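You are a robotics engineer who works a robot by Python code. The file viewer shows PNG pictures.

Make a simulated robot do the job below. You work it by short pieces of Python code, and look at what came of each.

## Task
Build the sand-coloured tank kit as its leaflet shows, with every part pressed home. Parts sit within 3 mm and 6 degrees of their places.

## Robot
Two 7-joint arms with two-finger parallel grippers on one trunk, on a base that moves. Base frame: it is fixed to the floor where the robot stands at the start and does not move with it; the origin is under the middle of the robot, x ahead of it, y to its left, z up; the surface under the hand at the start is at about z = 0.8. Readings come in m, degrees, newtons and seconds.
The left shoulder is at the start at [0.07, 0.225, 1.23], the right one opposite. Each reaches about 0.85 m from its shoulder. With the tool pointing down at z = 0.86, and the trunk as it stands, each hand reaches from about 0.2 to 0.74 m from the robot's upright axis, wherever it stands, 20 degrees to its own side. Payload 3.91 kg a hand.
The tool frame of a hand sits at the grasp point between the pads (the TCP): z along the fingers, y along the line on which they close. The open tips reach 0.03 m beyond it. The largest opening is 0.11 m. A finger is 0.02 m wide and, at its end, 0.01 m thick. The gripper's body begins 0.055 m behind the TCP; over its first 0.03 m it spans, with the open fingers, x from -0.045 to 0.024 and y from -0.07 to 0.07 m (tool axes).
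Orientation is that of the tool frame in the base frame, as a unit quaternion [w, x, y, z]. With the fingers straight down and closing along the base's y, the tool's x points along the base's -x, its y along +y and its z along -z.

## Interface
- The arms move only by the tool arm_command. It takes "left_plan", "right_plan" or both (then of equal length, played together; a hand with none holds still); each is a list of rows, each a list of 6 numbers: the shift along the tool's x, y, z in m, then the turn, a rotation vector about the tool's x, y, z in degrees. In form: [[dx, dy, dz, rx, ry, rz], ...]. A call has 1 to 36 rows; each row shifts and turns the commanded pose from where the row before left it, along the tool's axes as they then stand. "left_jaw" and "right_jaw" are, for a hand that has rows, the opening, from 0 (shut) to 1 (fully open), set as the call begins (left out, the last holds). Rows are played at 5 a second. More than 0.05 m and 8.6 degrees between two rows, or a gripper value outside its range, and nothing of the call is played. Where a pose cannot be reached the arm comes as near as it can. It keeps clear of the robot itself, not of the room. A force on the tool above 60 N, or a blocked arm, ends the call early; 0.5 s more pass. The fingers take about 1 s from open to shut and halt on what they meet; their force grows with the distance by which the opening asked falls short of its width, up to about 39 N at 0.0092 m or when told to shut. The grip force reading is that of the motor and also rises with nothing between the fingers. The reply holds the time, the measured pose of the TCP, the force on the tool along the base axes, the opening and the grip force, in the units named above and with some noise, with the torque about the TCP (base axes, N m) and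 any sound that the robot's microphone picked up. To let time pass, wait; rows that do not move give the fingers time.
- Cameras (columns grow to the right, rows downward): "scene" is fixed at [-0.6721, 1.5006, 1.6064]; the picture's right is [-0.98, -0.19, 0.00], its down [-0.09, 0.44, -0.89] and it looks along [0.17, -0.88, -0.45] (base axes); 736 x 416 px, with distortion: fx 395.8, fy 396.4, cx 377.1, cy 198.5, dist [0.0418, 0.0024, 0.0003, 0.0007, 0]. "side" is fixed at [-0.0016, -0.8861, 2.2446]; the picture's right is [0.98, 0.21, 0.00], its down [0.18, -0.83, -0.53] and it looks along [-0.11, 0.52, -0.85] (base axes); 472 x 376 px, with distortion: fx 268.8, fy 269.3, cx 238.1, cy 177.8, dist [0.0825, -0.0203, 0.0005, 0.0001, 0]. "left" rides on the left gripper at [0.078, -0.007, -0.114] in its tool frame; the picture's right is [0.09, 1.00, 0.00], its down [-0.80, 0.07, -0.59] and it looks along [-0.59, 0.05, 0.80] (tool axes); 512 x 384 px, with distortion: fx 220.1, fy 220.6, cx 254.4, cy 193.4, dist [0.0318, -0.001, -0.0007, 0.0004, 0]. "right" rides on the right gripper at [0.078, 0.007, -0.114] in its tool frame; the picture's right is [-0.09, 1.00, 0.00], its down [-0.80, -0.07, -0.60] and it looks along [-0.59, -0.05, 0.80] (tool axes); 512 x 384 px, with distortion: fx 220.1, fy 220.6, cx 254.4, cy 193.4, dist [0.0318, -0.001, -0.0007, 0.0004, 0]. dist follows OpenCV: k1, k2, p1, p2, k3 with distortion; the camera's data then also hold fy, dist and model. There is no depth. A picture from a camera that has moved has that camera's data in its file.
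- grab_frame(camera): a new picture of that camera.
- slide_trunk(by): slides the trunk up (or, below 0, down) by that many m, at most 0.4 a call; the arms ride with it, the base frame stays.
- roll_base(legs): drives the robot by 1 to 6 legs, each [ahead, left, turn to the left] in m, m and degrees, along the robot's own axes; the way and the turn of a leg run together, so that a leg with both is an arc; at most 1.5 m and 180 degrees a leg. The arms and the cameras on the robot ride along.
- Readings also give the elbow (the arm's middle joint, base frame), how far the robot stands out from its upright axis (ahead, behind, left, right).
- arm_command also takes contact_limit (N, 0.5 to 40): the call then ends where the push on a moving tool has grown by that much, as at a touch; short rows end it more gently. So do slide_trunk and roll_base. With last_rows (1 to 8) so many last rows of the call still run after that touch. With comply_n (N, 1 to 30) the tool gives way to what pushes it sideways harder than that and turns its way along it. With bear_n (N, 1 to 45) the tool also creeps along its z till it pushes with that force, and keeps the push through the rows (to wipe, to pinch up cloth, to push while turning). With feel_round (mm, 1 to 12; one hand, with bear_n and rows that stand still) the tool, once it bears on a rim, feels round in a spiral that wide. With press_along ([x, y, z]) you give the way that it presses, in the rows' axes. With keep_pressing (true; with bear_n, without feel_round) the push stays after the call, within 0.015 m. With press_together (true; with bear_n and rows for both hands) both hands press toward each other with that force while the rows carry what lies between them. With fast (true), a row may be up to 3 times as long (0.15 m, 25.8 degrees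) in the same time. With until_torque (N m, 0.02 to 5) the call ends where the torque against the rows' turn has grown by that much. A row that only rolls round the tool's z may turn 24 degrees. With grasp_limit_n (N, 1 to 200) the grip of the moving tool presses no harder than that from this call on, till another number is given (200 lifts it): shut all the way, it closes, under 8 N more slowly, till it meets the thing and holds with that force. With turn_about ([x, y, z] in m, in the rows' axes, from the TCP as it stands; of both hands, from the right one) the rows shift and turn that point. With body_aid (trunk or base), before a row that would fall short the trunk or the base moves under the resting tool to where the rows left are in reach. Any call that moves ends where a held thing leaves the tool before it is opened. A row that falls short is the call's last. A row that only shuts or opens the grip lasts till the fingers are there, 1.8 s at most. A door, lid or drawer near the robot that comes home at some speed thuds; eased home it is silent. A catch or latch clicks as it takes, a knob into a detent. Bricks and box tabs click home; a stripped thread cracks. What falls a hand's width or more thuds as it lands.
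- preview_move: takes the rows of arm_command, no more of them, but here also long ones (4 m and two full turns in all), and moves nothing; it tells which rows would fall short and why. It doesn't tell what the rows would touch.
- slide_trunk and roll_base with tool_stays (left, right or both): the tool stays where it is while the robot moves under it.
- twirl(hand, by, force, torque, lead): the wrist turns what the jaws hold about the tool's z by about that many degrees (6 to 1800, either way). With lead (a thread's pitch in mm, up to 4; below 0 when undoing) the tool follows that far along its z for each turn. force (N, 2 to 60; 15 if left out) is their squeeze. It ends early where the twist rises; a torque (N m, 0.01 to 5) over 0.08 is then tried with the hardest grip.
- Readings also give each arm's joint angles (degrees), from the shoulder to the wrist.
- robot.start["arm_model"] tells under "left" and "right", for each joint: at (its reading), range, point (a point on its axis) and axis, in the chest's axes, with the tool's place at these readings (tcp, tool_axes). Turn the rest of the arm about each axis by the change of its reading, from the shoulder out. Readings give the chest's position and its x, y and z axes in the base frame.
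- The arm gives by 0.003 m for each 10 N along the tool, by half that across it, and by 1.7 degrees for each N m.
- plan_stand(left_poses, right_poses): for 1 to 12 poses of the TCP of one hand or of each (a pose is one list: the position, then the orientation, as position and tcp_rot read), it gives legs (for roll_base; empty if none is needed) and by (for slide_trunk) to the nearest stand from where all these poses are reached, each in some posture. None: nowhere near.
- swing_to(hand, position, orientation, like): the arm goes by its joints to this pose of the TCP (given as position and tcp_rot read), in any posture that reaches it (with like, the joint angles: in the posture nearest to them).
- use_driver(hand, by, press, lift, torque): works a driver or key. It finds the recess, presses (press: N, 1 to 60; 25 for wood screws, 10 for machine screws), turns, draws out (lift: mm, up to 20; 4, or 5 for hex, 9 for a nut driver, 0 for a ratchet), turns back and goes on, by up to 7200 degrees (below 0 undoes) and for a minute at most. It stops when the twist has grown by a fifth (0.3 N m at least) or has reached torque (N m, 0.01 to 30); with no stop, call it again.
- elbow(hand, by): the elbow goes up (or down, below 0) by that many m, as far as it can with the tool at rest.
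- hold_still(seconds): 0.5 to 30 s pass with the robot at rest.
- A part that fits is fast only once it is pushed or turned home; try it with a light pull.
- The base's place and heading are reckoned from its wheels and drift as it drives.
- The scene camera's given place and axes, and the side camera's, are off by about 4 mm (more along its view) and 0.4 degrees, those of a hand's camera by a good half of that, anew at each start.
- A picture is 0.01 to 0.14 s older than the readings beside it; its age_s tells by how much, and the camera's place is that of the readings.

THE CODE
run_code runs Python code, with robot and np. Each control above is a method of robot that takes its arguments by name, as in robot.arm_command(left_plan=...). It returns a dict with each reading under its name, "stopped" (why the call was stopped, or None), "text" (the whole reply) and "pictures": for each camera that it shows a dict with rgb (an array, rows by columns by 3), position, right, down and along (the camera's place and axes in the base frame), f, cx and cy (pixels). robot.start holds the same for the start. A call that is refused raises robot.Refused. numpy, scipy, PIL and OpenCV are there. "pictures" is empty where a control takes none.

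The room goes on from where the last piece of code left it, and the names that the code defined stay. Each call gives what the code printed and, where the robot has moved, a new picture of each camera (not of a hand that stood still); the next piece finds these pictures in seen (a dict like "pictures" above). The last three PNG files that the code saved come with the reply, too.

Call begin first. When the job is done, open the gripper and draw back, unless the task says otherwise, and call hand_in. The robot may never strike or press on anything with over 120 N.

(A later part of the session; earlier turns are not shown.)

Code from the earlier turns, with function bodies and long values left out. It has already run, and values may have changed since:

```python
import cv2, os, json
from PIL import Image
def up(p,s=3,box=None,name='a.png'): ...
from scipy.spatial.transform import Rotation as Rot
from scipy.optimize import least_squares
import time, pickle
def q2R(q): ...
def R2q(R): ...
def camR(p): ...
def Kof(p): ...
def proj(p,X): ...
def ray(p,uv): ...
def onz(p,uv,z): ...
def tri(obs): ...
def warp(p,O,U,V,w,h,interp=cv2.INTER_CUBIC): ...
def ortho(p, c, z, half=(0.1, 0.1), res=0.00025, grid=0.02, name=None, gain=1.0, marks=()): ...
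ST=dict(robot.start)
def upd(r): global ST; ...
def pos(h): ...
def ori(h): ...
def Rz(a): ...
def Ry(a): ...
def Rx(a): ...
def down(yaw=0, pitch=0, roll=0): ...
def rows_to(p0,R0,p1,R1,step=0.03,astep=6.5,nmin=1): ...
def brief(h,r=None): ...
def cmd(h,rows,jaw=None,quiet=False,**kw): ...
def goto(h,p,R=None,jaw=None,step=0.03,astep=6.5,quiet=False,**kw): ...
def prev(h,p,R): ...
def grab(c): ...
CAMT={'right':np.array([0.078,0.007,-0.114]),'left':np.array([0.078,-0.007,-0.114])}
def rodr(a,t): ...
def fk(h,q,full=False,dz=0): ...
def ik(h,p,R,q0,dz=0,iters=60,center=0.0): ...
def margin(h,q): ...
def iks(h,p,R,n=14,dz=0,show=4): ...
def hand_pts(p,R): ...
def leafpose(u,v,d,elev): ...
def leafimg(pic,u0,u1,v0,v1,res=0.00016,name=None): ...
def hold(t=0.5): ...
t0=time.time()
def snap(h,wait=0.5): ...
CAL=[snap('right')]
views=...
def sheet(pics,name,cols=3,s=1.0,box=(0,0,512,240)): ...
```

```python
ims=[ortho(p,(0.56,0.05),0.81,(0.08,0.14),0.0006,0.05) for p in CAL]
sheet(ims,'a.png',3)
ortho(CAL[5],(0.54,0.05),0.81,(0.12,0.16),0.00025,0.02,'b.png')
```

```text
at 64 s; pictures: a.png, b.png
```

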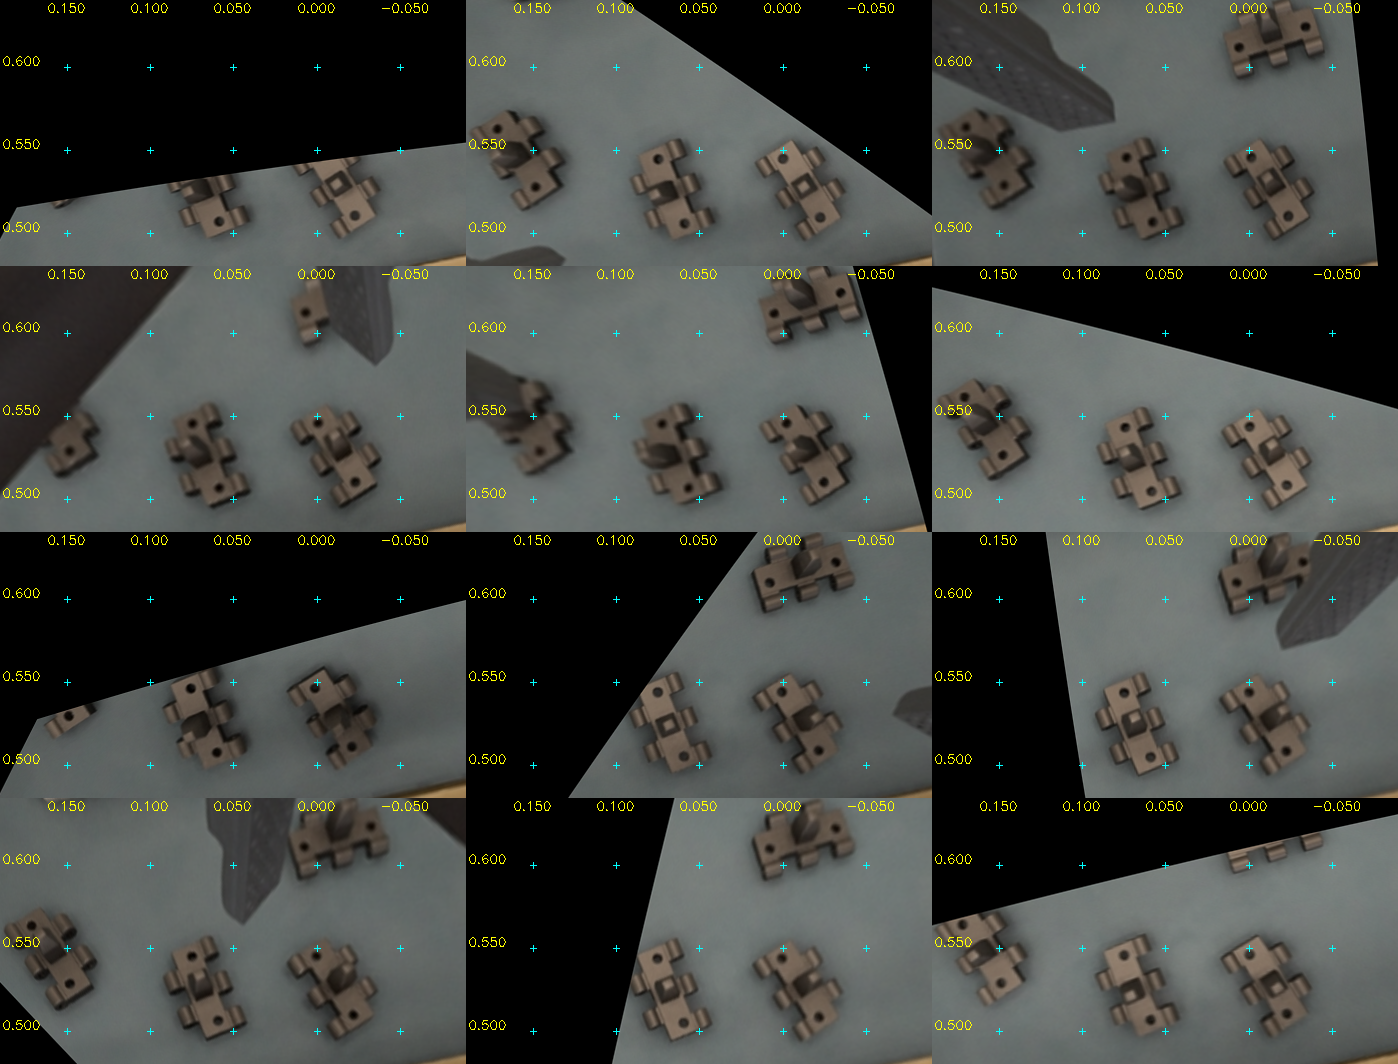

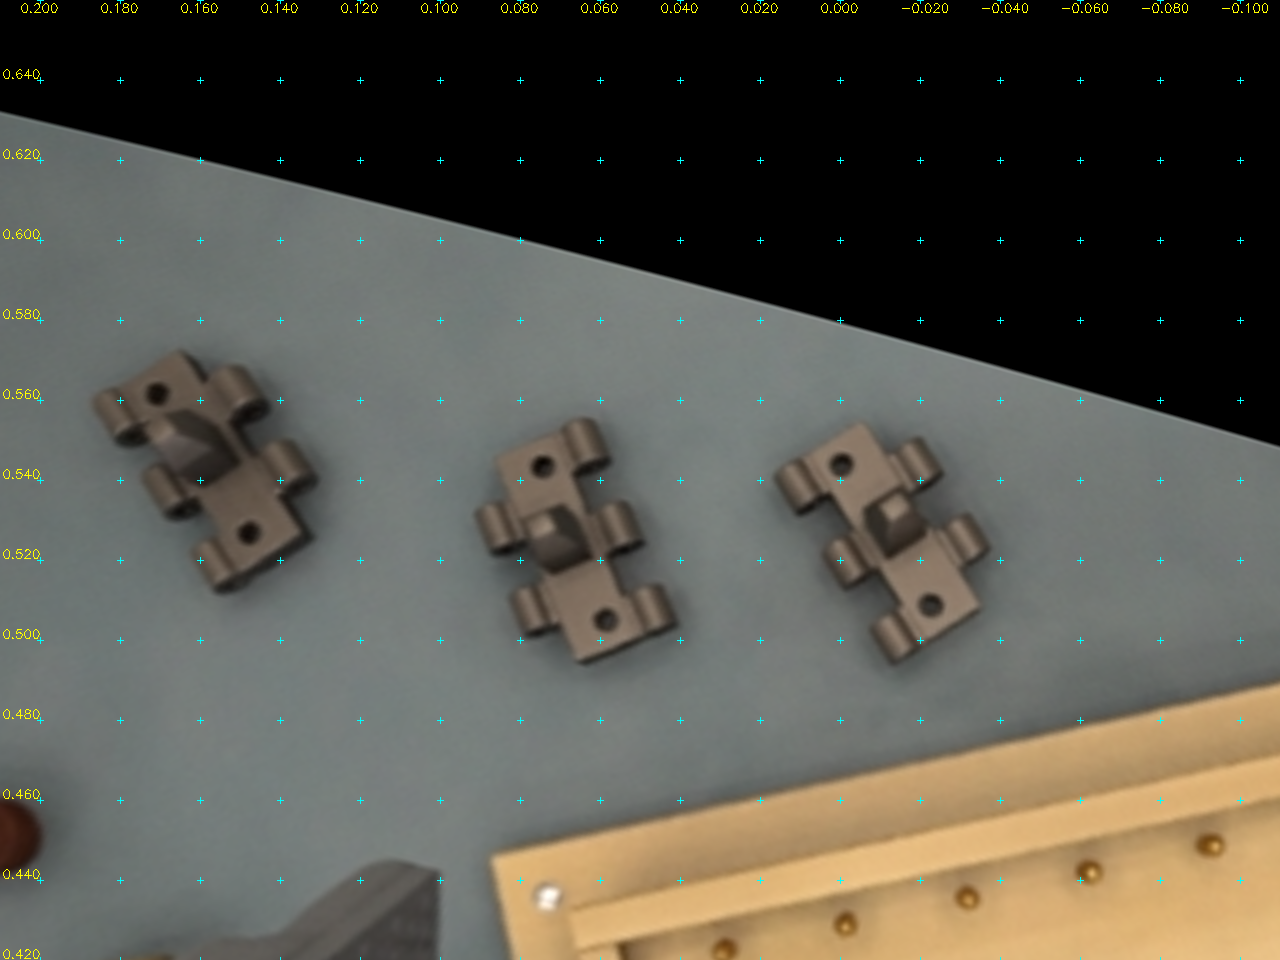

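```python
def patch(p,X,half,res,U=(0,-1,0),V=(-1,0,0)):
    n=int(round(half/res));U=np.array(U,float)*res;V=np.array(V,float)*res
    O=np.array(X)-n*U-n*V
    return warp(p,O,U,V,2*n+1,2*n+1),O,U,V
def subpix(m):
    i,j=np.unravel_index(np.argmax(m),m.shape)
    if i in(0,m.shape[0]-1) or j in(0,m.shape[1]-1): return None
    di=0.5*(m[i-1,j]-m[i+1,j])/(m[i-1,j]-2*m[i,j]+m[i+1,j]);dj=0.5*(m[i,j-1]-m[i,j+1])/(m[i,j-1]-2*m[i,j]+m[i,j+1])
    return i+di,j+dj,m[i,j]
def find_t(p,X,T,search=0.004,res=0.0002,thr=0.8,gray=None):
    n=T.shape[0]//2
    im,O,U,V=patch(p,X,n*res+search,res)
    if (im.sum(2)==0).any(): return None
    g=im.astype(np.float32).mean(2) if gray is None else gray(im.astype(np.float32))
    s=subpix(cv2.matchTemplate(g,T,cv2.TM_CCOEFF_NORMED))
    if s is None or s[2]<thr: return None
    Y=O+(s[1]+n)*U+(s[0]+n)*V
    return proj(p,Y),s[2]
def disc(r,R,res=0.0002,blur=0.0008):
    n=int(R/res);y,x=np.mgrid[-n:n+1,-n:n+1]*res
    return cv2.GaussianBlur((np.hypot(x,y)>r).astype(np.float32),(0,0),blur/res)
def corner(a0,a1,R=0.006,res=0.0002,blur=0.0008):
    n=int(R/res);i,j=np.mgrid[-n:n+1,-n:n+1];ang=np.degrees(np.arctan2(-j,-i))
    return cv2.GaussianBlur((((ang-a0)%360)<((a1-a0)%360)).astype(np.float32),(0,0),blur/res)
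TH=disc(0.003,0.0048)
FE=[((0.5615,0.171,0.81),TH),((0.527,0.148,0.81),TH),((0.5435,0.0745,0.81),TH),((0.505,0.0585,0.81),TH),((0.544,0,0.81),TH),((0.509,-0.0225,0.81),TH),((0.612,0.007,0.81),TH),((0.624,-0.033,0.81),TH)]
redg=lambda im: im[...,0]-im[...,2]*0.0
FE+=[((0.447,0.087,0.803),corner(192.5,282.5)),((0.366,0.069,0.803),corner(282.5,12.5)),((0.502,-0.161,0.803),corner(102.5,192.5)),((0.419,-0.178,0.803),corner(12.5,102.5))]
def mount(p):
    return p['tR'].T@(p['position']-p['tp']), p['tR'].T@camR(p).T
M0={}
ms=[mount(p) for p in CAL]
M0['right']=(np.mean([m[0] for m in ms],0),Rot.from_matrix([m[1] for m in ms]).mean().as_matrix())
print(M0['right'])
def fixcam(p,x,dp=None):
    # x: shift (tool axes) and turn (tool axes, rad) of the camera on its mount
    t0,R0=M0[p['hand']]
    q=dict(p);raw=p.get('raw',p)
    Rc=camR(raw).T;U_,_,V_=np.linalg.svd(Rc);Rc=U_@V_
    TR=Rc@R0.T;tp=p['tp'].copy()
    if dp is not None: tp=tp+dp[:3];TR=Rot.from_rotvec(dp[3:]).as_matrix()@TR
    Rn=TR@Rot.from_rotvec(x[3:6]).as_matrix()@R0
    q['position']=tp+TR@(t0+x[:3]);q['right'],q['down'],q['along']=Rn.T;q['tR']=TR;q['tp']=tp
    q['raw']={k:raw[k] for k in('right','down','along','position')}
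    return q
def collect(pics,FE,search=0.004):
    obs=[]
    for i,p in enumerate(pics):
        for j,(X,T) in enumerate(FE):
            f=find_t(p,X,T,search,thr=0.85,gray=redg)
            if f is not None: obs.append((i,j,f[0]))
    return obs
def ba(pics,FE,obs,x0=np.zeros(6),perview=False):
    n=len(FE);m=len(pics)
    def res(v):
        x=v[:6];X=v[6:6+3*n].reshape(n,3);D=v[6+3*n:].reshape(-1,6)
        cs=[fixcam(p,x,D[i] if perview else None) for i,p in enumerate(pics)]
        r=[(proj(cs[i],X[j])-uv)/0.25 for i,j,uv in obs]
        r=np.concatenate(r+[x[:3]/0.003,x[3:]/0.006,(X-np.array([f[0] for f in FE])).ravel()/0.02]+([(D/np.array([3e-4]*3+[2e-3]*3)).ravel()] if perview else []))
        return r
    v0=np.r_[x0,np.array([f[0] for f in FE]).ravel(),np.zeros(6*m if perview else 0)]
    s=least_squares(res,v0,loss='soft_l1',x_scale=1e-3)
    r=s.fun[:2*len(obs)].reshape(-1,2)*0.25
    cov=np.linalg.inv(s.jac.T@s.jac)
    print('n',len(obs),'rms px',np.sqrt((r**2).mean()),'x mm',s.x[:3]*1e3,'deg',np.degrees(s.x[3:6]),'sd',np.sqrt(np.diag(cov))[:3]*1e3,np.degrees(np.sqrt(np.diag(cov))[3:6]))
    return s.x[:6],s.x[6:6+3*n].reshape(n,3),r,s.x[6+3*n:].reshape(-1,6)
obs=collect(CAL,FE)
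x,X,r,_=ba(CAL,FE,obs)
FE2=[(X[j],FE[j][1]) for j in range(len(FE))]
obs=collect([fixcam(p,x) for p in CAL],FE2,0.002)
x,X,r,_=ba(CAL,FE2,obs,x);print(X)
for i in range(len(CAL)):
    k=[a for a,o in enumerate(obs) if o[0]==i];print(i,len(k),r[k].mean(0),r[k].std(0))
x2,X2,r2,D=ba(CAL,FE2,obs,x,True);print(np.c_[D[:,:3]*1e3,np.degrees(D[:,3:])].round(2))
```

```text
(array([ 0.0778,  0.0068, -0.1136]), array([[-0.0882, -0.8009, -0.5923],
       [ 0.9961, -0.071 , -0.0524],
       [-0.0001, -0.5946,  0.804 ]]))
n 91 rms px 0.5668768516582681 x mm [ 1.8839 -0.296   2.8807] deg [ 0.0479 -0.4352 -0.2488] sd [0.4283 0.4503 0.4951] [0.0777 0.0811 0.0793]
n 97 rms px 0.5676722516279337 x mm [ 1.7332 -0.4588  2.6284] deg [ 0.0141 -0.4056 -0.2357] sd [0.4145 0.4637 0.4759] [0.0799 0.0787 0.0797]
[[ 0.5621  0.172   0.8082]
 [ 0.5275  0.1492  0.808 ]
 [ 0.5444  0.0761  0.807 ]
 [ 0.5059  0.0601  0.8074]
 [ 0.5451  0.0008  0.8071]
 [ 0.5098 -0.0216  0.8071]
 [ 0.6117  0.0085  0.8069]
 [ 0.6241 -0.0314  0.8071]
 [ 0.4466  0.0886  0.8077]
 [ 0.3658  0.071   0.8065]
 [ 0.5    -0.1534  0.8083]
 [ 0.4195 -0.1731  0.8066]]
0 4 [ 0.985  -0.9222] [0.3287 0.1958]
1 9 [-0.2592  0.0341] [0.1425 0.2113]
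2 10 [0.4494 0.2073] [0.2225 0.2115]
3 8 [-0.213   0.4858] [0.1045 0.2258]
4 8 [ 0.3883 -0.001 ] [0.2469 0.1449]
5 10 [-0.3403 -0.3396] [0.3473 0.2383]
6 5 [ 1.7716 -0.1226] [0.4415 0.2035]
7 8 [-0.4877  0.1519] [0.2657 0.13  ]
8 7 [ 0.6012 -0.0288] [0.1406 0.1768]
9 10 [-0.2825 -0.4834] [0.1896 0.1371]
10 9 [-0.2147  1.0984] [0.2066 0.4171]
11 9 [ 0.1939 -0.1137] [0.3267 0.2146]
n 97 rms px 0.07327489828399121 x mm [-0.1704 -0.2797  2.4682] deg [-0.0359 -0.1    -0.0519] sd [0.4925 0.4166 1.1978] [0.0729 0.0866 0.1899]
[[ 0.46 -0.3   0.09 -0.11 -0.2  -0.01]
 [ 0.15  0.29 -0.27  0.06 -0.06 -0.05]
 [-0.21  0.07 -0.1   0.03  0.05  0.05]
 [ 0.38  0.07  0.24  0.04 -0.08 -0.05]
 [-0.2   0.12  0.07  0.08  0.09  0.03]
 [ 0.19  0.16  0.3   0.06 -0.16 -0.04]
 [ 0.11 -1.02 -0.25 -0.12 -0.04  0.04]
 [-0.38  0.25  0.12  0.02  0.12  0.  ]
 [ 0.15  0.12  0.01  0.04 -0.05 -0.  ]
 [-0.46 -0.02 -0.05 -0.01  0.16  0.08]
 [-0.37 -0.49  0.08 -0.24  0.17  0.02]
 [ 0.04 -0.12 -0.32 -0.03 -0.03 -0.04]]
at 64 s; pictures: none, as the robot has not moved
```

```python
XC={'right':x2.copy(),'left':np.zeros(6)}
_snap0=snap
def snap(h,wait=0.5):
    p=_snap0(h,wait);p['q']=list(ST[h+'_joint angles'])
    if h not in M0: M0[h]=mount(p)
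    return fixcam(p,XC[h])
goto('right',[0.42,-0.1,1.05],down(192.5),quiet=True)
r=upd(robot.roll_base(legs=[[-0.10,0,0],[0,0,12.9],[0.07,0.38,0]]));print(r['text'])
```

```text
time_s: 70.3
left_position: [0.114, 0.8499, 1.1528]
left_tcp_rot: [0.0, -0.11, 0.994, -0.002]
left_force: [0.2, -0.1, 0.0]
left_moment: [0.02, -0.02, -0.01]
left_grip_width: 0.11
left_grip_force: 0.0
left_joint angles: [18.1, 131.4, -3.3, 124.3, -79.7, 42.2, 120.2]
left_elbow: [-0.1861, 0.8416, 1.4234]
right_position: [0.3143, 0.3885, 1.0472]
right_tcp_rot: [-0.002, 0.976, 0.216, -0.002]
right_force: [0.1, 0.4, 0.4]
right_moment: [0.0, 0.02, 0.01]
right_grip_width: 0.1101
right_grip_force: 0.1
right_joint angles: [124.1, 30.0, -113.4, 114.7, -72.5, 24.4, -20.0]
right_elbow: [0.2532, 0.1076, 1.3712]
trunk travel left (down, up): [-0.726, 0.214]
robot x, y, heading: [-0.1132, 0.3948, 12.5]
stands out: [0.522, 0.265, 0.532, 0.43]
chest position: [-0.1108, 0.396, 1.2313]
chest axes: [[0.9762, 0.2168, -0.0032], [-0.2168, 0.9762, -0.0013], [0.0028, 0.002, 1.0]]
at 70 s; pictures: scene, right, left, side
```

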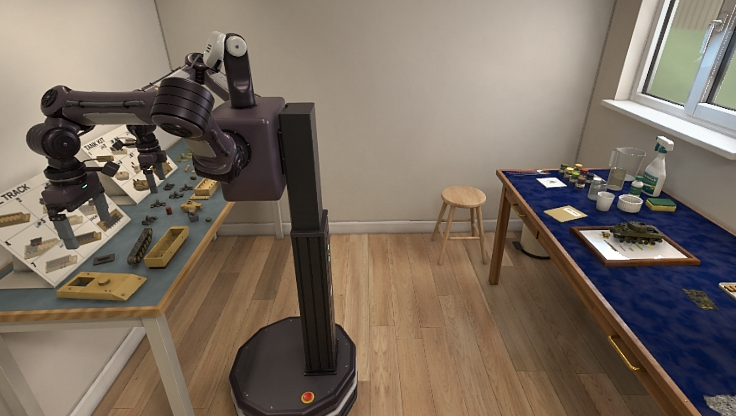

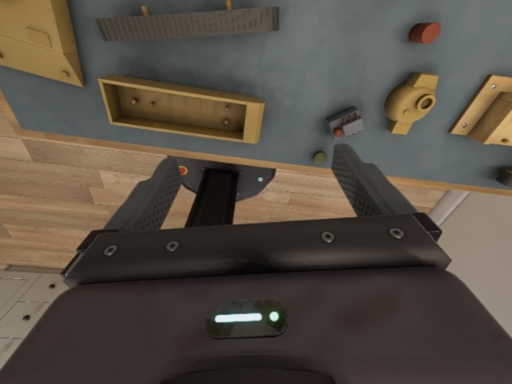

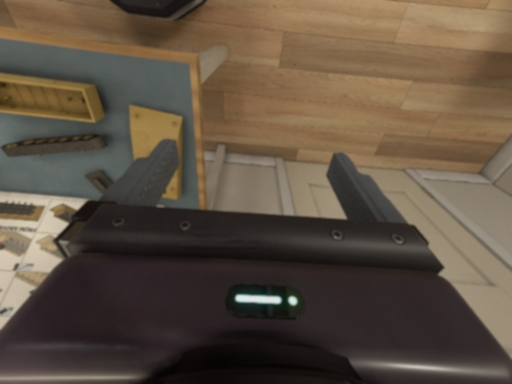

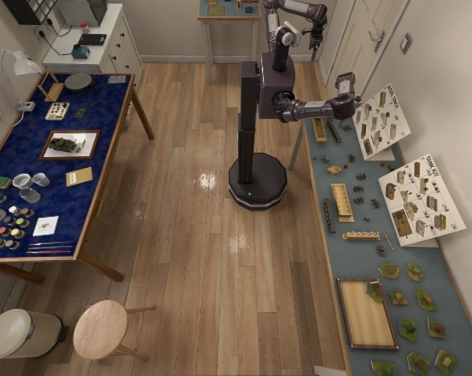

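```python
def look(h,T,d,R,ang=14,jaw=None,check=True,zmin=0.86):
    dirc=R@np.array([-np.sin(np.radians(ang)),0,np.cos(np.radians(ang))])
    p=np.array(T)-dirc*d-R@CAMT[h]
    hp=hand_pts(p,R)
    if hp[:,2].min()<zmin: print('too low',hp[:,2].min());return None
    if check:
        rows=rows_to(pos(h),ori(h),p,R,0.04,8)
        t=robot.preview_move(**{h+'_plan':rows})['text']
        if 'fall short' in t: print(t);return None
    goto(h,p,R,jaw=jaw,quiet=True);return snap(h)
HV=[]
HV.append(look('right',(0.262,0.48,0.82),0.215,down(192.5,-8)))
HV.append(look('right',(0.25,0.535,0.82),0.205,down(192.5,-10)))
HV.append(look('right',(0.275,0.42,0.82),0.205,down(192.5,-10)))
for i,p in enumerate(HV): up(p,3,(0,0,512,220),'abc'[i]+'.png')
```

```text
at 76 s; pictures: scene, right, side, a.png, b.png, c.png
```

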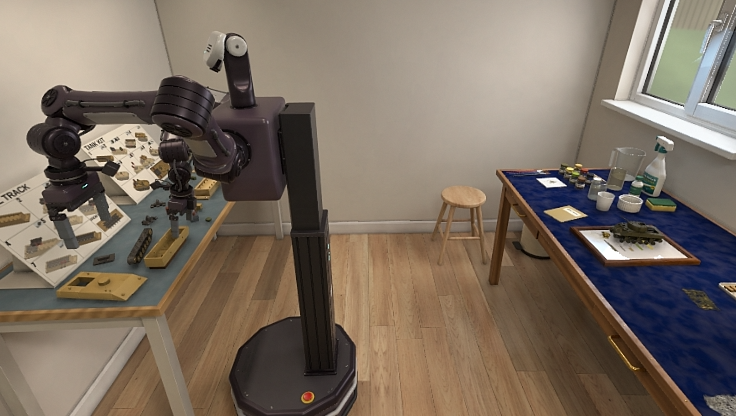

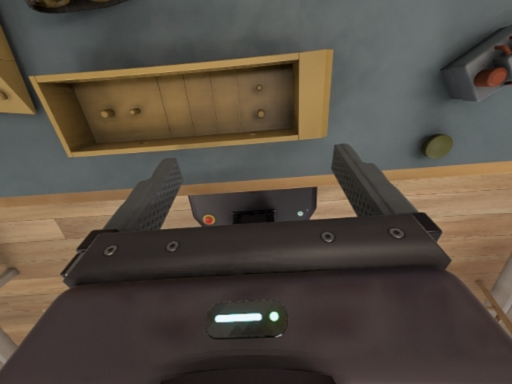

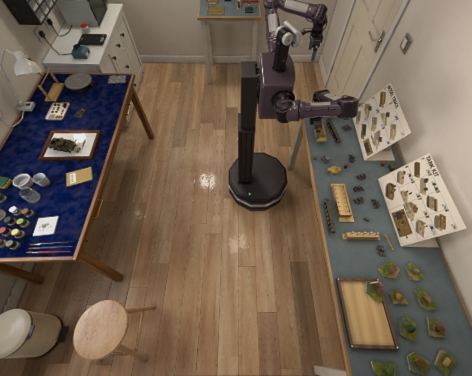

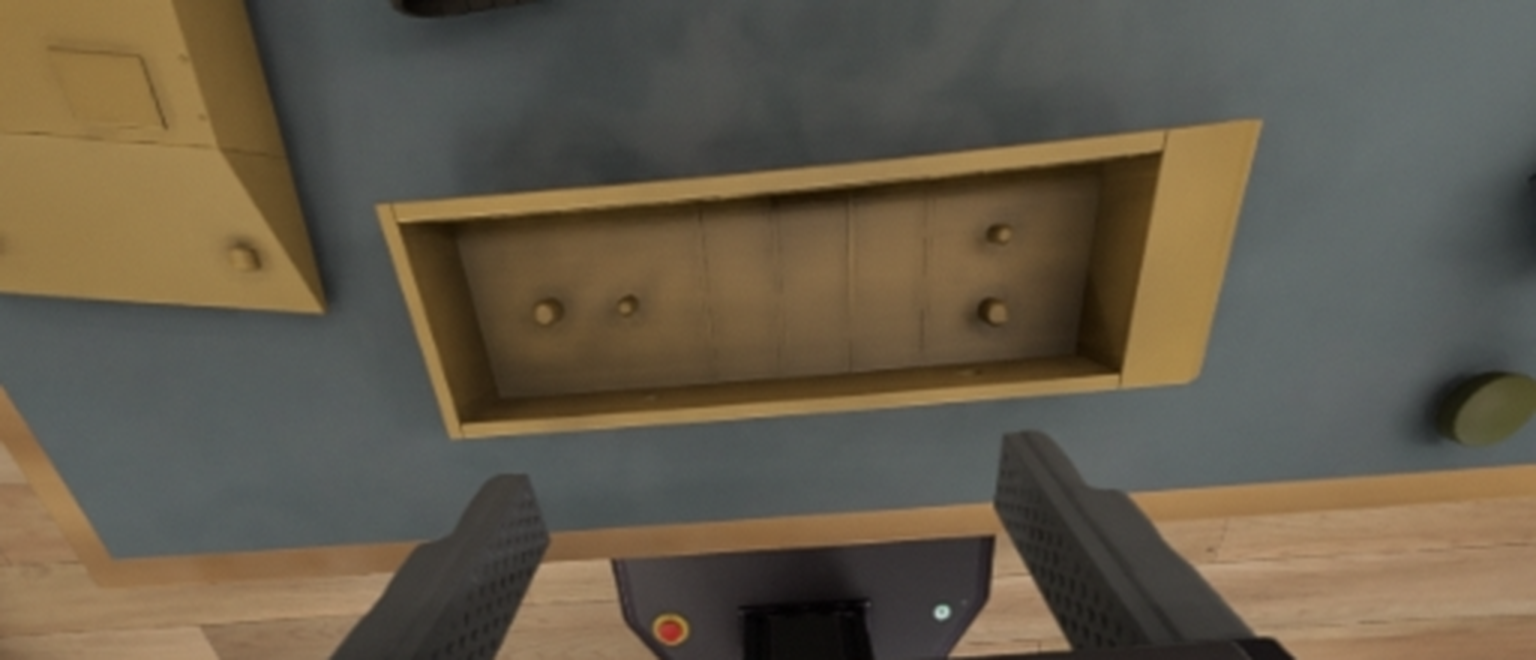

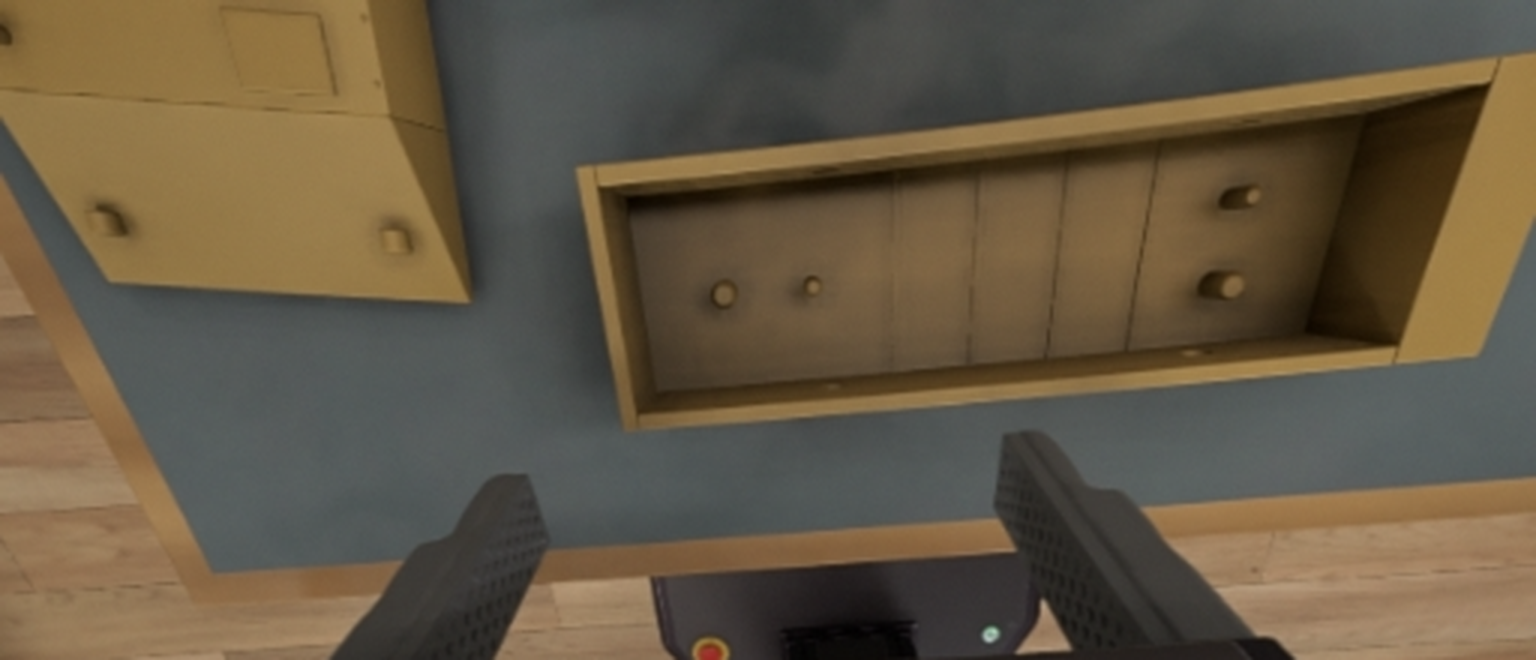

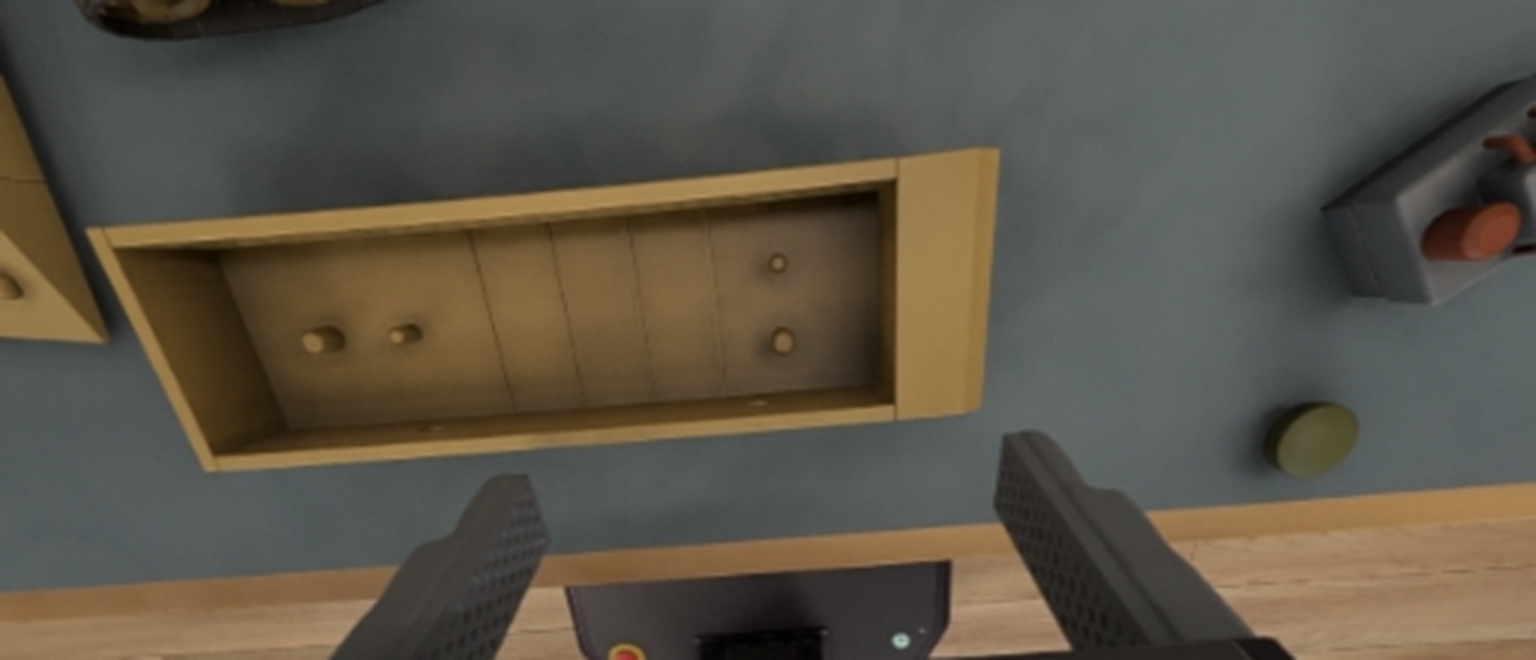

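```python
goto('right',pos('right')+[0,0,0.04],quiet=True)
HV.append(look('right',(0.29,0.485,0.82),0.24,down(192.5,22),ang=25,zmin=0.875))
HV.append(look('right',(0.27,0.40,0.82),0.22,down(102.5,25),ang=25,zmin=0.86))
HV.append(look('right',(0.235,0.47,0.82),0.22,down(30,20),ang=25,zmin=0.86))
for i,p in enumerate(HV[3:]):
    if p is not None: up(p,3,(0,0,512,220),'abc'[i]+'.png')
print(ST['right_joint angles'])
```

```text
too low 0.8596429945961286
right hand would fall short: row 21 (row 21: joint 5, 7 at its end (1 is at the shoulder); short by 0.005 m and 4.0 degrees; another posture of the arm reaches the last pose; with body_aid the robot looks for a place from which the rows are in reach)
[99.5, -6.3, -126.5, 61.2, -70.0, 45.7, -24.7]
at 78 s; pictures: scene, right, side, a.png
```

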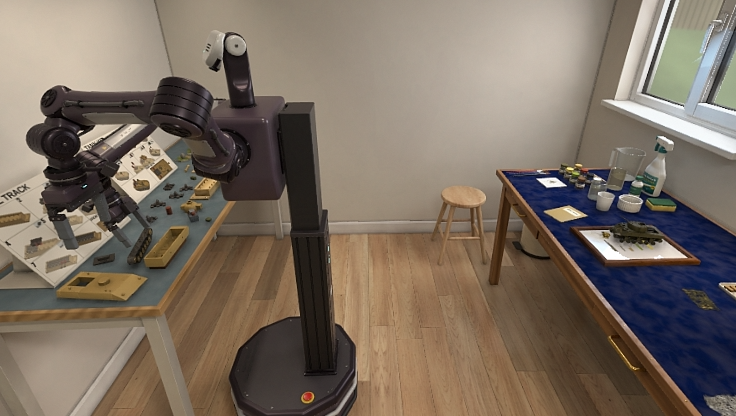

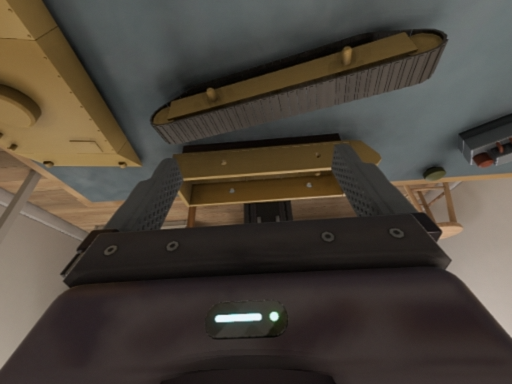

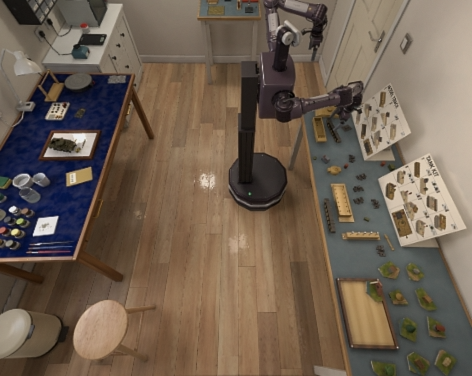

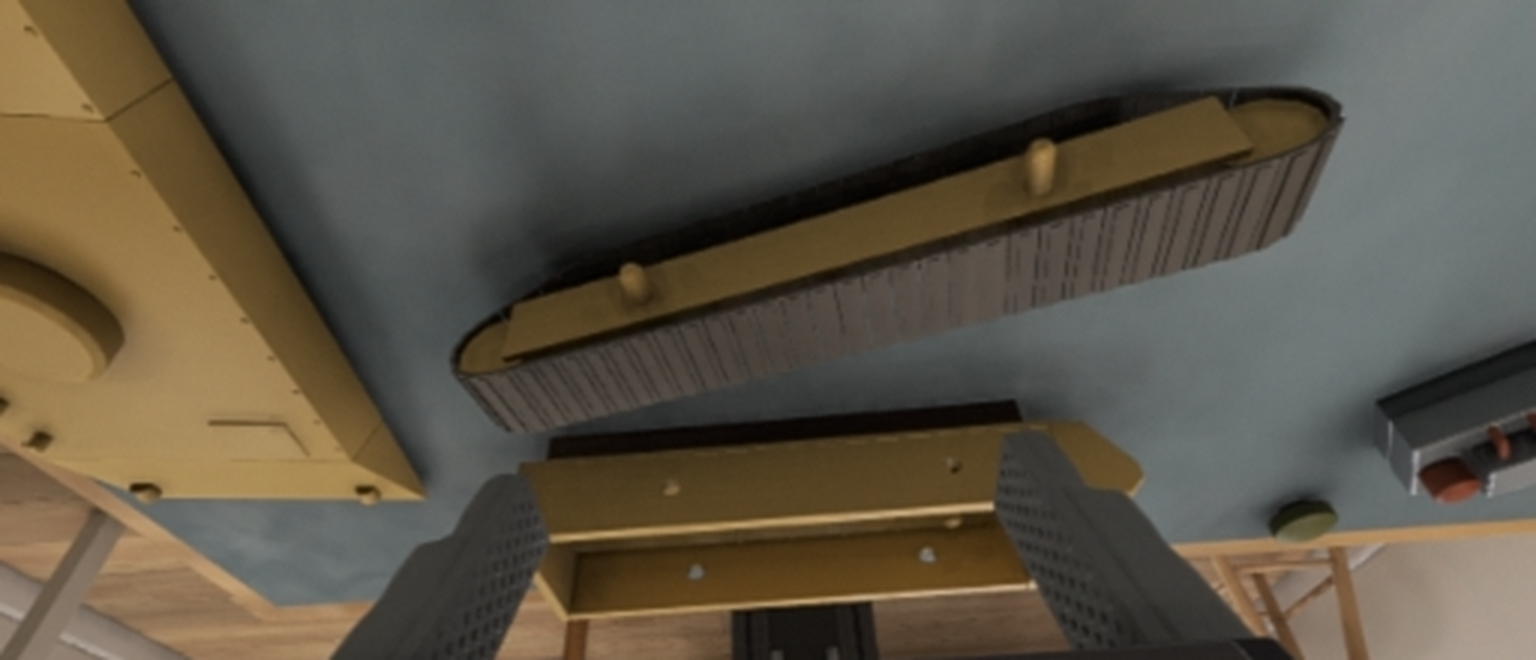

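```python
HV=[p for p in HV if p is not None]
goto('right',[0.33,0.45,0.96],down(192.5),quiet=True)
n0=len(HV)
HV.append(look('right',(0.27,0.41,0.82),0.24,down(102.5,25),ang=22,zmin=0.86))
goto('right',pos('right')+[0,0,0.04],quiet=True)
HV.append(look('right',(0.235,0.47,0.82),0.23,down(60,20),ang=22,zmin=0.86))
goto('right',pos('right')+[0,0,0.04],quiet=True)
for i,p in enumerate(HV[n0:]):
    if p is not None: up(p,3,(0,0,512,220),'abc'[i]+'.png')
print(ST['right_joint angles'])
```

```text
[97.7, 34.2, -102.9, 135.7, -66.9, -17.6, 140.9]
at 88 s; pictures: scene, right, side, a.png, b.png
```

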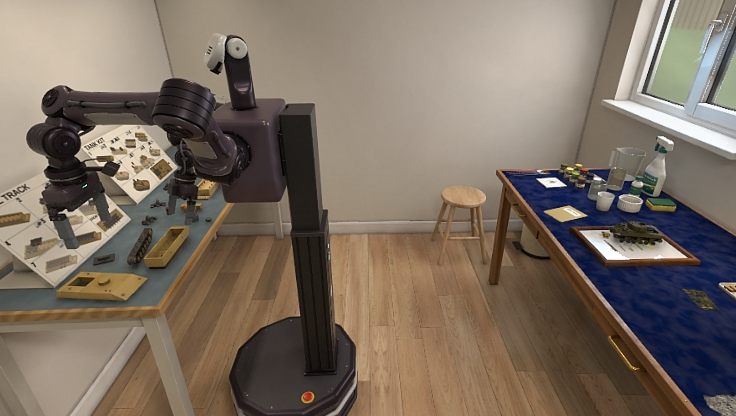

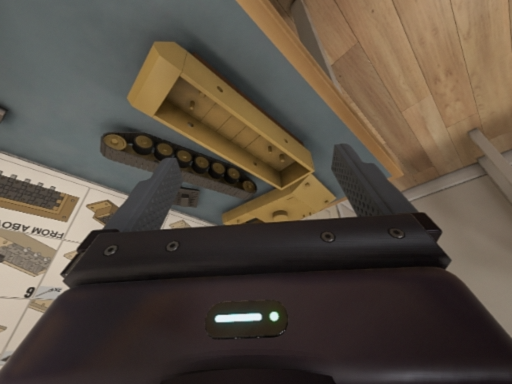

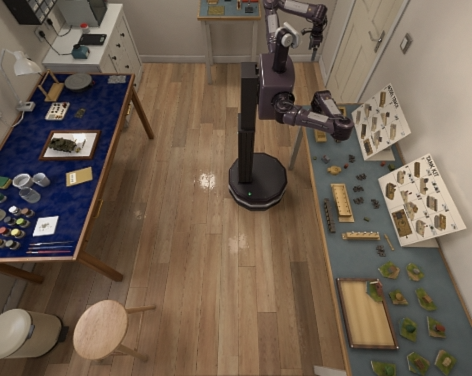

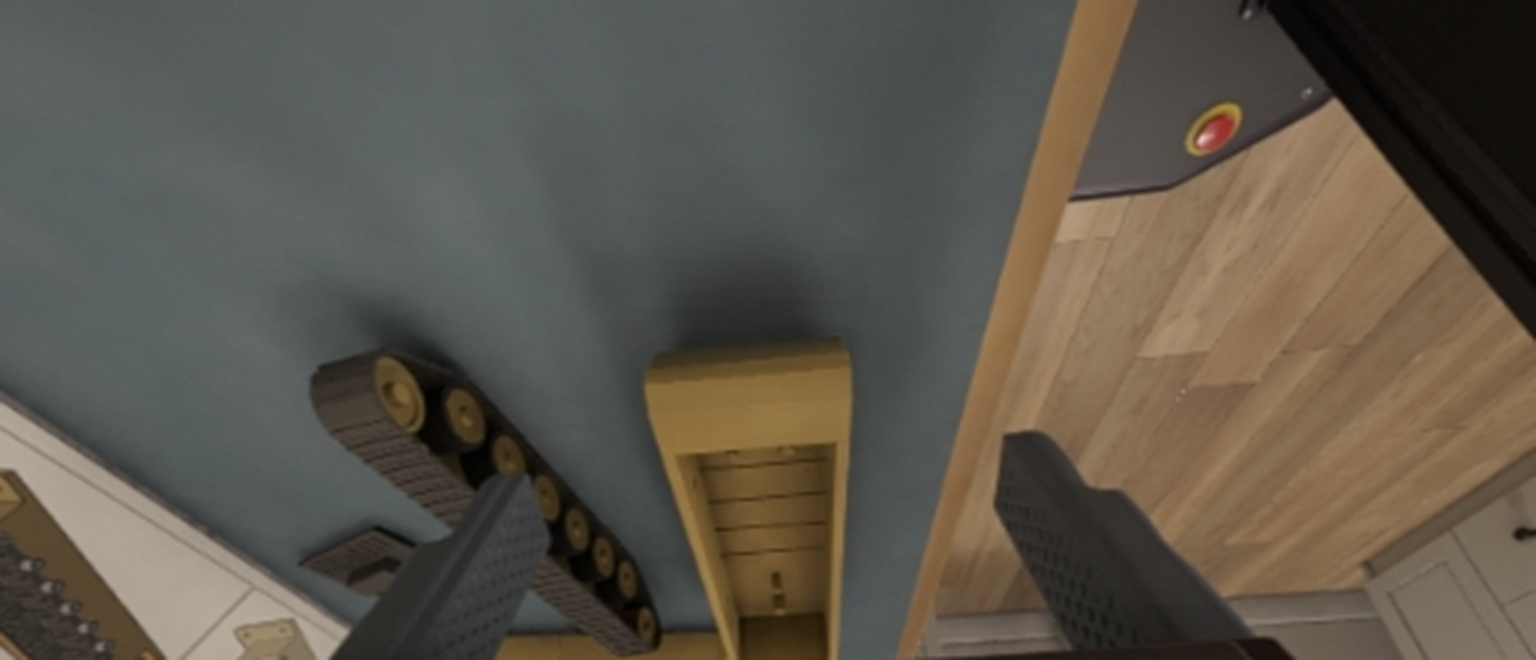

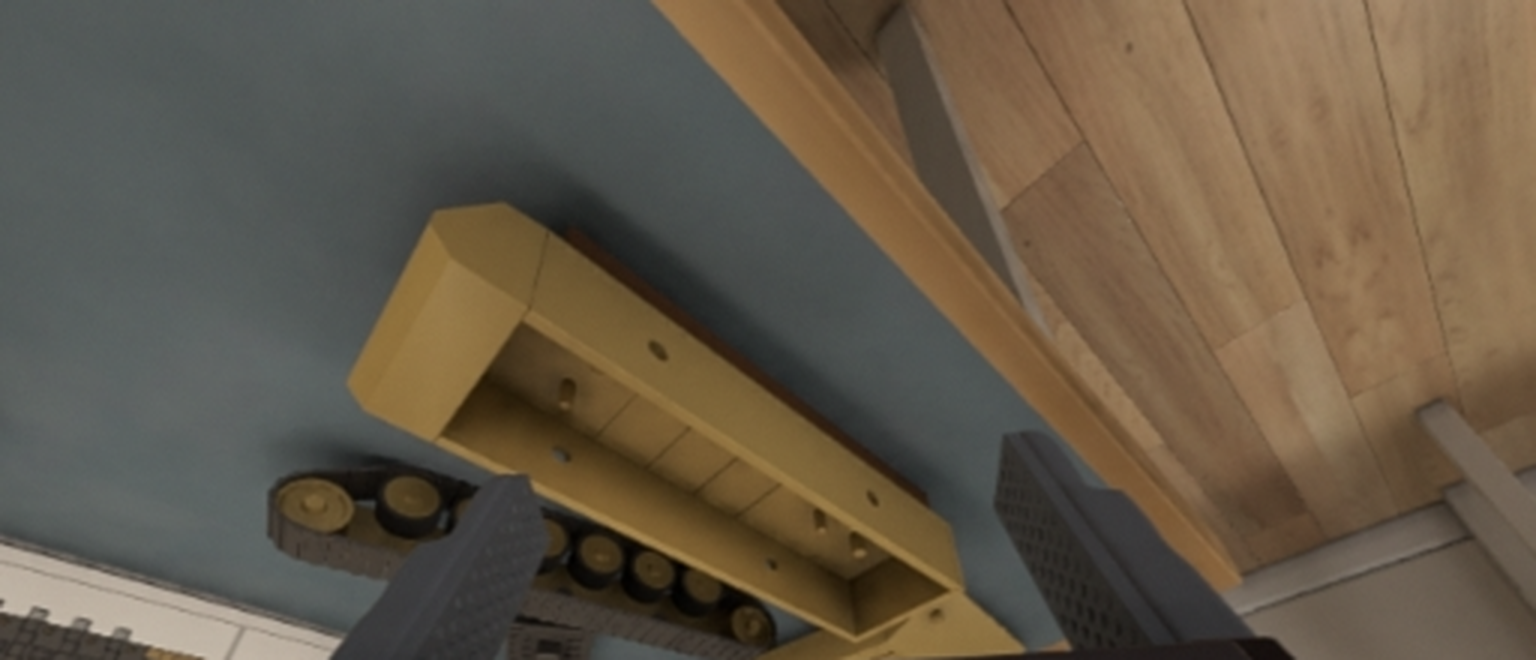

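```python
def px(X,Y,s=3,box=(0,0)): return ((X+0.5)/s-0.5+box[0],(Y+0.5)/s-0.5+box[1])
def ptba(pics,F,s=3,sig=(4e-4,2.5e-3),show=True):
    names=list(F);X0=np.array([tri([(pics[i],px(*uv,s)) for i,uv in F[n].items()])[0] for n in names])
    m=len(pics);n=len(names)
    def cams(D): return [fixcam(p,XC[p['hand']],D[i]) for i,p in enumerate(pics)]
    def res(v):
        X=v[:3*n].reshape(n,3);D=v[3*n:].reshape(m,6);cs=cams(D)
        r=[(proj(cs[i],X[j])-px(*uv,s))/0.4 for j,nm in enumerate(names) for i,uv in F[nm].items()]
        return np.concatenate(r+[(D/np.array([sig[0]]*3+[sig[1]]*3)).ravel()])
    s_=least_squares(res,np.r_[X0.ravel(),np.zeros(6*m)],loss='soft_l1',x_scale=1e-3)
    X=s_.x[:3*n].reshape(n,3);cs=cams(s_.x[3*n:].reshape(m,6))
    if show:
        for j,nm in enumerate(names): print(nm,X[j],'maxres %.1f'%max(np.abs(proj(cs[i],X[j])-px(*uv,s)).max() for i,uv in F[nm].items()))
    return dict(zip(names,X)),cs
F={'rf':{0:(376,204),1:(577,167),2:(87,229),5:(857,641)},'rn':{0:(451,438),1:(624,430),2:(205,471),3:(568,619),5:(963,591)},
'sf':{0:(1166,130),1:(1499,58),2:(897,159),5:(436,441)},'sn':{0:(1121,389),1:(1394,364),2:(895,420),5:(527,311)},
'irf':{0:(399,223),1:(598,189),2:(112,249)},'irn':{0:(463,423),1:(638,414),2:(215,455)},
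'eb':{0:(545,313),1:(723,295),2:(314,341),5:(858,552)},'es':{0:(626,307),1:(813,287),2:(398,335),5:(821,528)},
'as':{0:(1001,233),1:(1250,196),2:(778,263),5:(565,405)},'ab':{0:(995,313),1:(1232,286),2:(783,341)},
'frn':{0:(498,398),1:(655,391),2:(287,430)},'ffn':{0:(1078,355),1:(1307,332),2:(872,386)},
'hnr':{0:(651,398),1:(834,386),2:(431,428),3:(696,572)},'hnf':{0:(971,373),1:(1195,352),2:(756,402),3:(927,554)},
'nose_f':{0:(1262,120),2:(1000,149),5:(347,385)}}
XH,HC=ptba(HV,F)
a=(XH['sf']+XH['sn']-XH['rf']-XH['rn']);hy=np.degrees(np.arctan2(a[1],a[0]));print('yaw',hy)
O=(XH['rf']+XH['rn'])/2
for k,v in XH.items(): print(k,(Rz(hy).T@(v-O))*1e3)
```

```text
rf [0.2716 0.5828 0.8474] maxres 0.9
rn [0.2159 0.5704 0.8484] maxres 2.0
sf [0.311  0.4002 0.8476] maxres 0.4
sn [0.2549 0.3878 0.8484] maxres 0.4
irf [0.2683 0.5779 0.8481] maxres 0.4
irn [0.2204 0.5673 0.8477] maxres 0.2
eb [0.2496 0.5497 0.8263] maxres 0.2
es [0.2545 0.5264 0.826 ] maxres 0.3
as [0.287  0.4237 0.8261] maxres 0.7
ab [0.2676 0.4195 0.8269] maxres 0.6
frn [0.2203 0.5678 0.8181] maxres 0.2
ffn [0.2587 0.3914 0.8222] maxres 1.4
hnr [0.2312 0.517  0.8323] maxres 0.2
hnf [0.2513 0.4246 0.8319] maxres 1.2
nose_f [0.3161 0.3769 0.8423] maxres 0.2
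yaw -77.8890292393001
rf [-0.2205 28.5772 -0.5134]
rn [  0.2205 -28.5772   0.5134]
sf [186.6088  28.6881  -0.3367]
sn [186.9567 -28.6881   0.4819]
irf [ 3.9005 24.2656  0.1645]
irn [  4.2715 -24.8175  -0.2139]
eb [ 27.5288   0.0352 -21.6163]
es [ 51.3383  -0.0691 -21.8951]
as [158.5906  10.1958 -21.7601]
ab [158.6591  -9.6874 -20.989 ]
frn [  3.7505 -24.7953 -29.7976]
ffn [184.2851 -24.2226 -25.7165]
hnr [ 55.6545 -24.8001 -15.5898]
hnf [150.2437 -24.5417 -16.0208]
nose_f [210.4715  28.8218  -5.58  ]
at 88 s; pictures: none, as the robot has not moved
```

```python
goto('right',[0.30,0.30,0.97],down(130),quiet=True)
EV=[]
EV.append(look('right',(0.325,0.24,0.82),0.215,down(135,-10),zmin=0.865))
EV.append(look('right',(0.325,0.24,0.82),0.215,down(135,15),ang=22,zmin=0.86))
goto('right',pos('right')+[0,0,0.03],quiet=True)
EV.append(look('right',(0.325,0.24,0.82),0.215,down(225,10),ang=22,zmin=0.86))
goto('right',pos('right')+[0,0,0.03],quiet=True)
EV.append(look('right',(0.325,0.24,0.82),0.215,down(315,10),ang=22,zmin=0.86))
goto('right',pos('right')+[0,0,0.03],quiet=True)
def crop(p,X,half=50,s=6,gain=1.0):
    u,v=np.round(proj(p,X)).astype(int)
    im=cv2.copyMakeBorder(np.ascontiguousarray(p['rgb']),half,half,half,half,cv2.BORDER_CONSTANT)
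    u=int(np.clip(u,0,p['rgb'].shape[1]));v=int(np.clip(v,0,p['rgb'].shape[0]))
    c=im[v:v+2*half,u:u+2*half]
    c=np.array(Image.fromarray(c).resize((2*half*s,2*half*s),Image.LANCZOS))
    if gain!=1: c=(255*(c/255.)**(1/gain)).astype(np.uint8)
    return c,(u-half,v-half)
def crops(pics,X,name,half=50,s=6,cols=2,gain=1.0):
    cs=[crop(p,X,half,s,gain) for p in pics];sheet([c[0] for c in cs],name,cols)
    W=2*half*s
    def conv(Xp,Yp):
        i=int(Yp//W)*cols+int(Xp//W);return i,px(Xp%W,Yp%W,s,cs[i][1])
    return conv
EV=[p for p in EV if p is not None]
cvE=crops(EV,(0.325,0.24,0.82),'a.png',50,6,2,1.4)
p=EV[0]
for uv in [(527,476),(548,540),(497,476),(1003,436),(995,500),(1033,430)]:
    d=p['tR'].T@ray(p,px(*uv));o=p['tR'].T@(p['position']-p['tp'])
    print(uv,(o+d*(0.03-o[2])/d[2])*1e3)
up(p,6,(130,120,390,240),'b.png')
```

```text
(527, 476) [  9.0727 -55.8178  30.    ]
(548, 540) [ -8.9729 -55.9899  30.    ]
(497, 476) [  9.6589 -62.844   30.    ]
(1003, 436) [ 9.4193 55.2163 30.    ]
(995, 500) [-7.2354 55.4537 30.    ]
(1033, 430) [10.255  61.7323 30.    ]
at 105 s; pictures: scene, right, side, a.png, b.png
```

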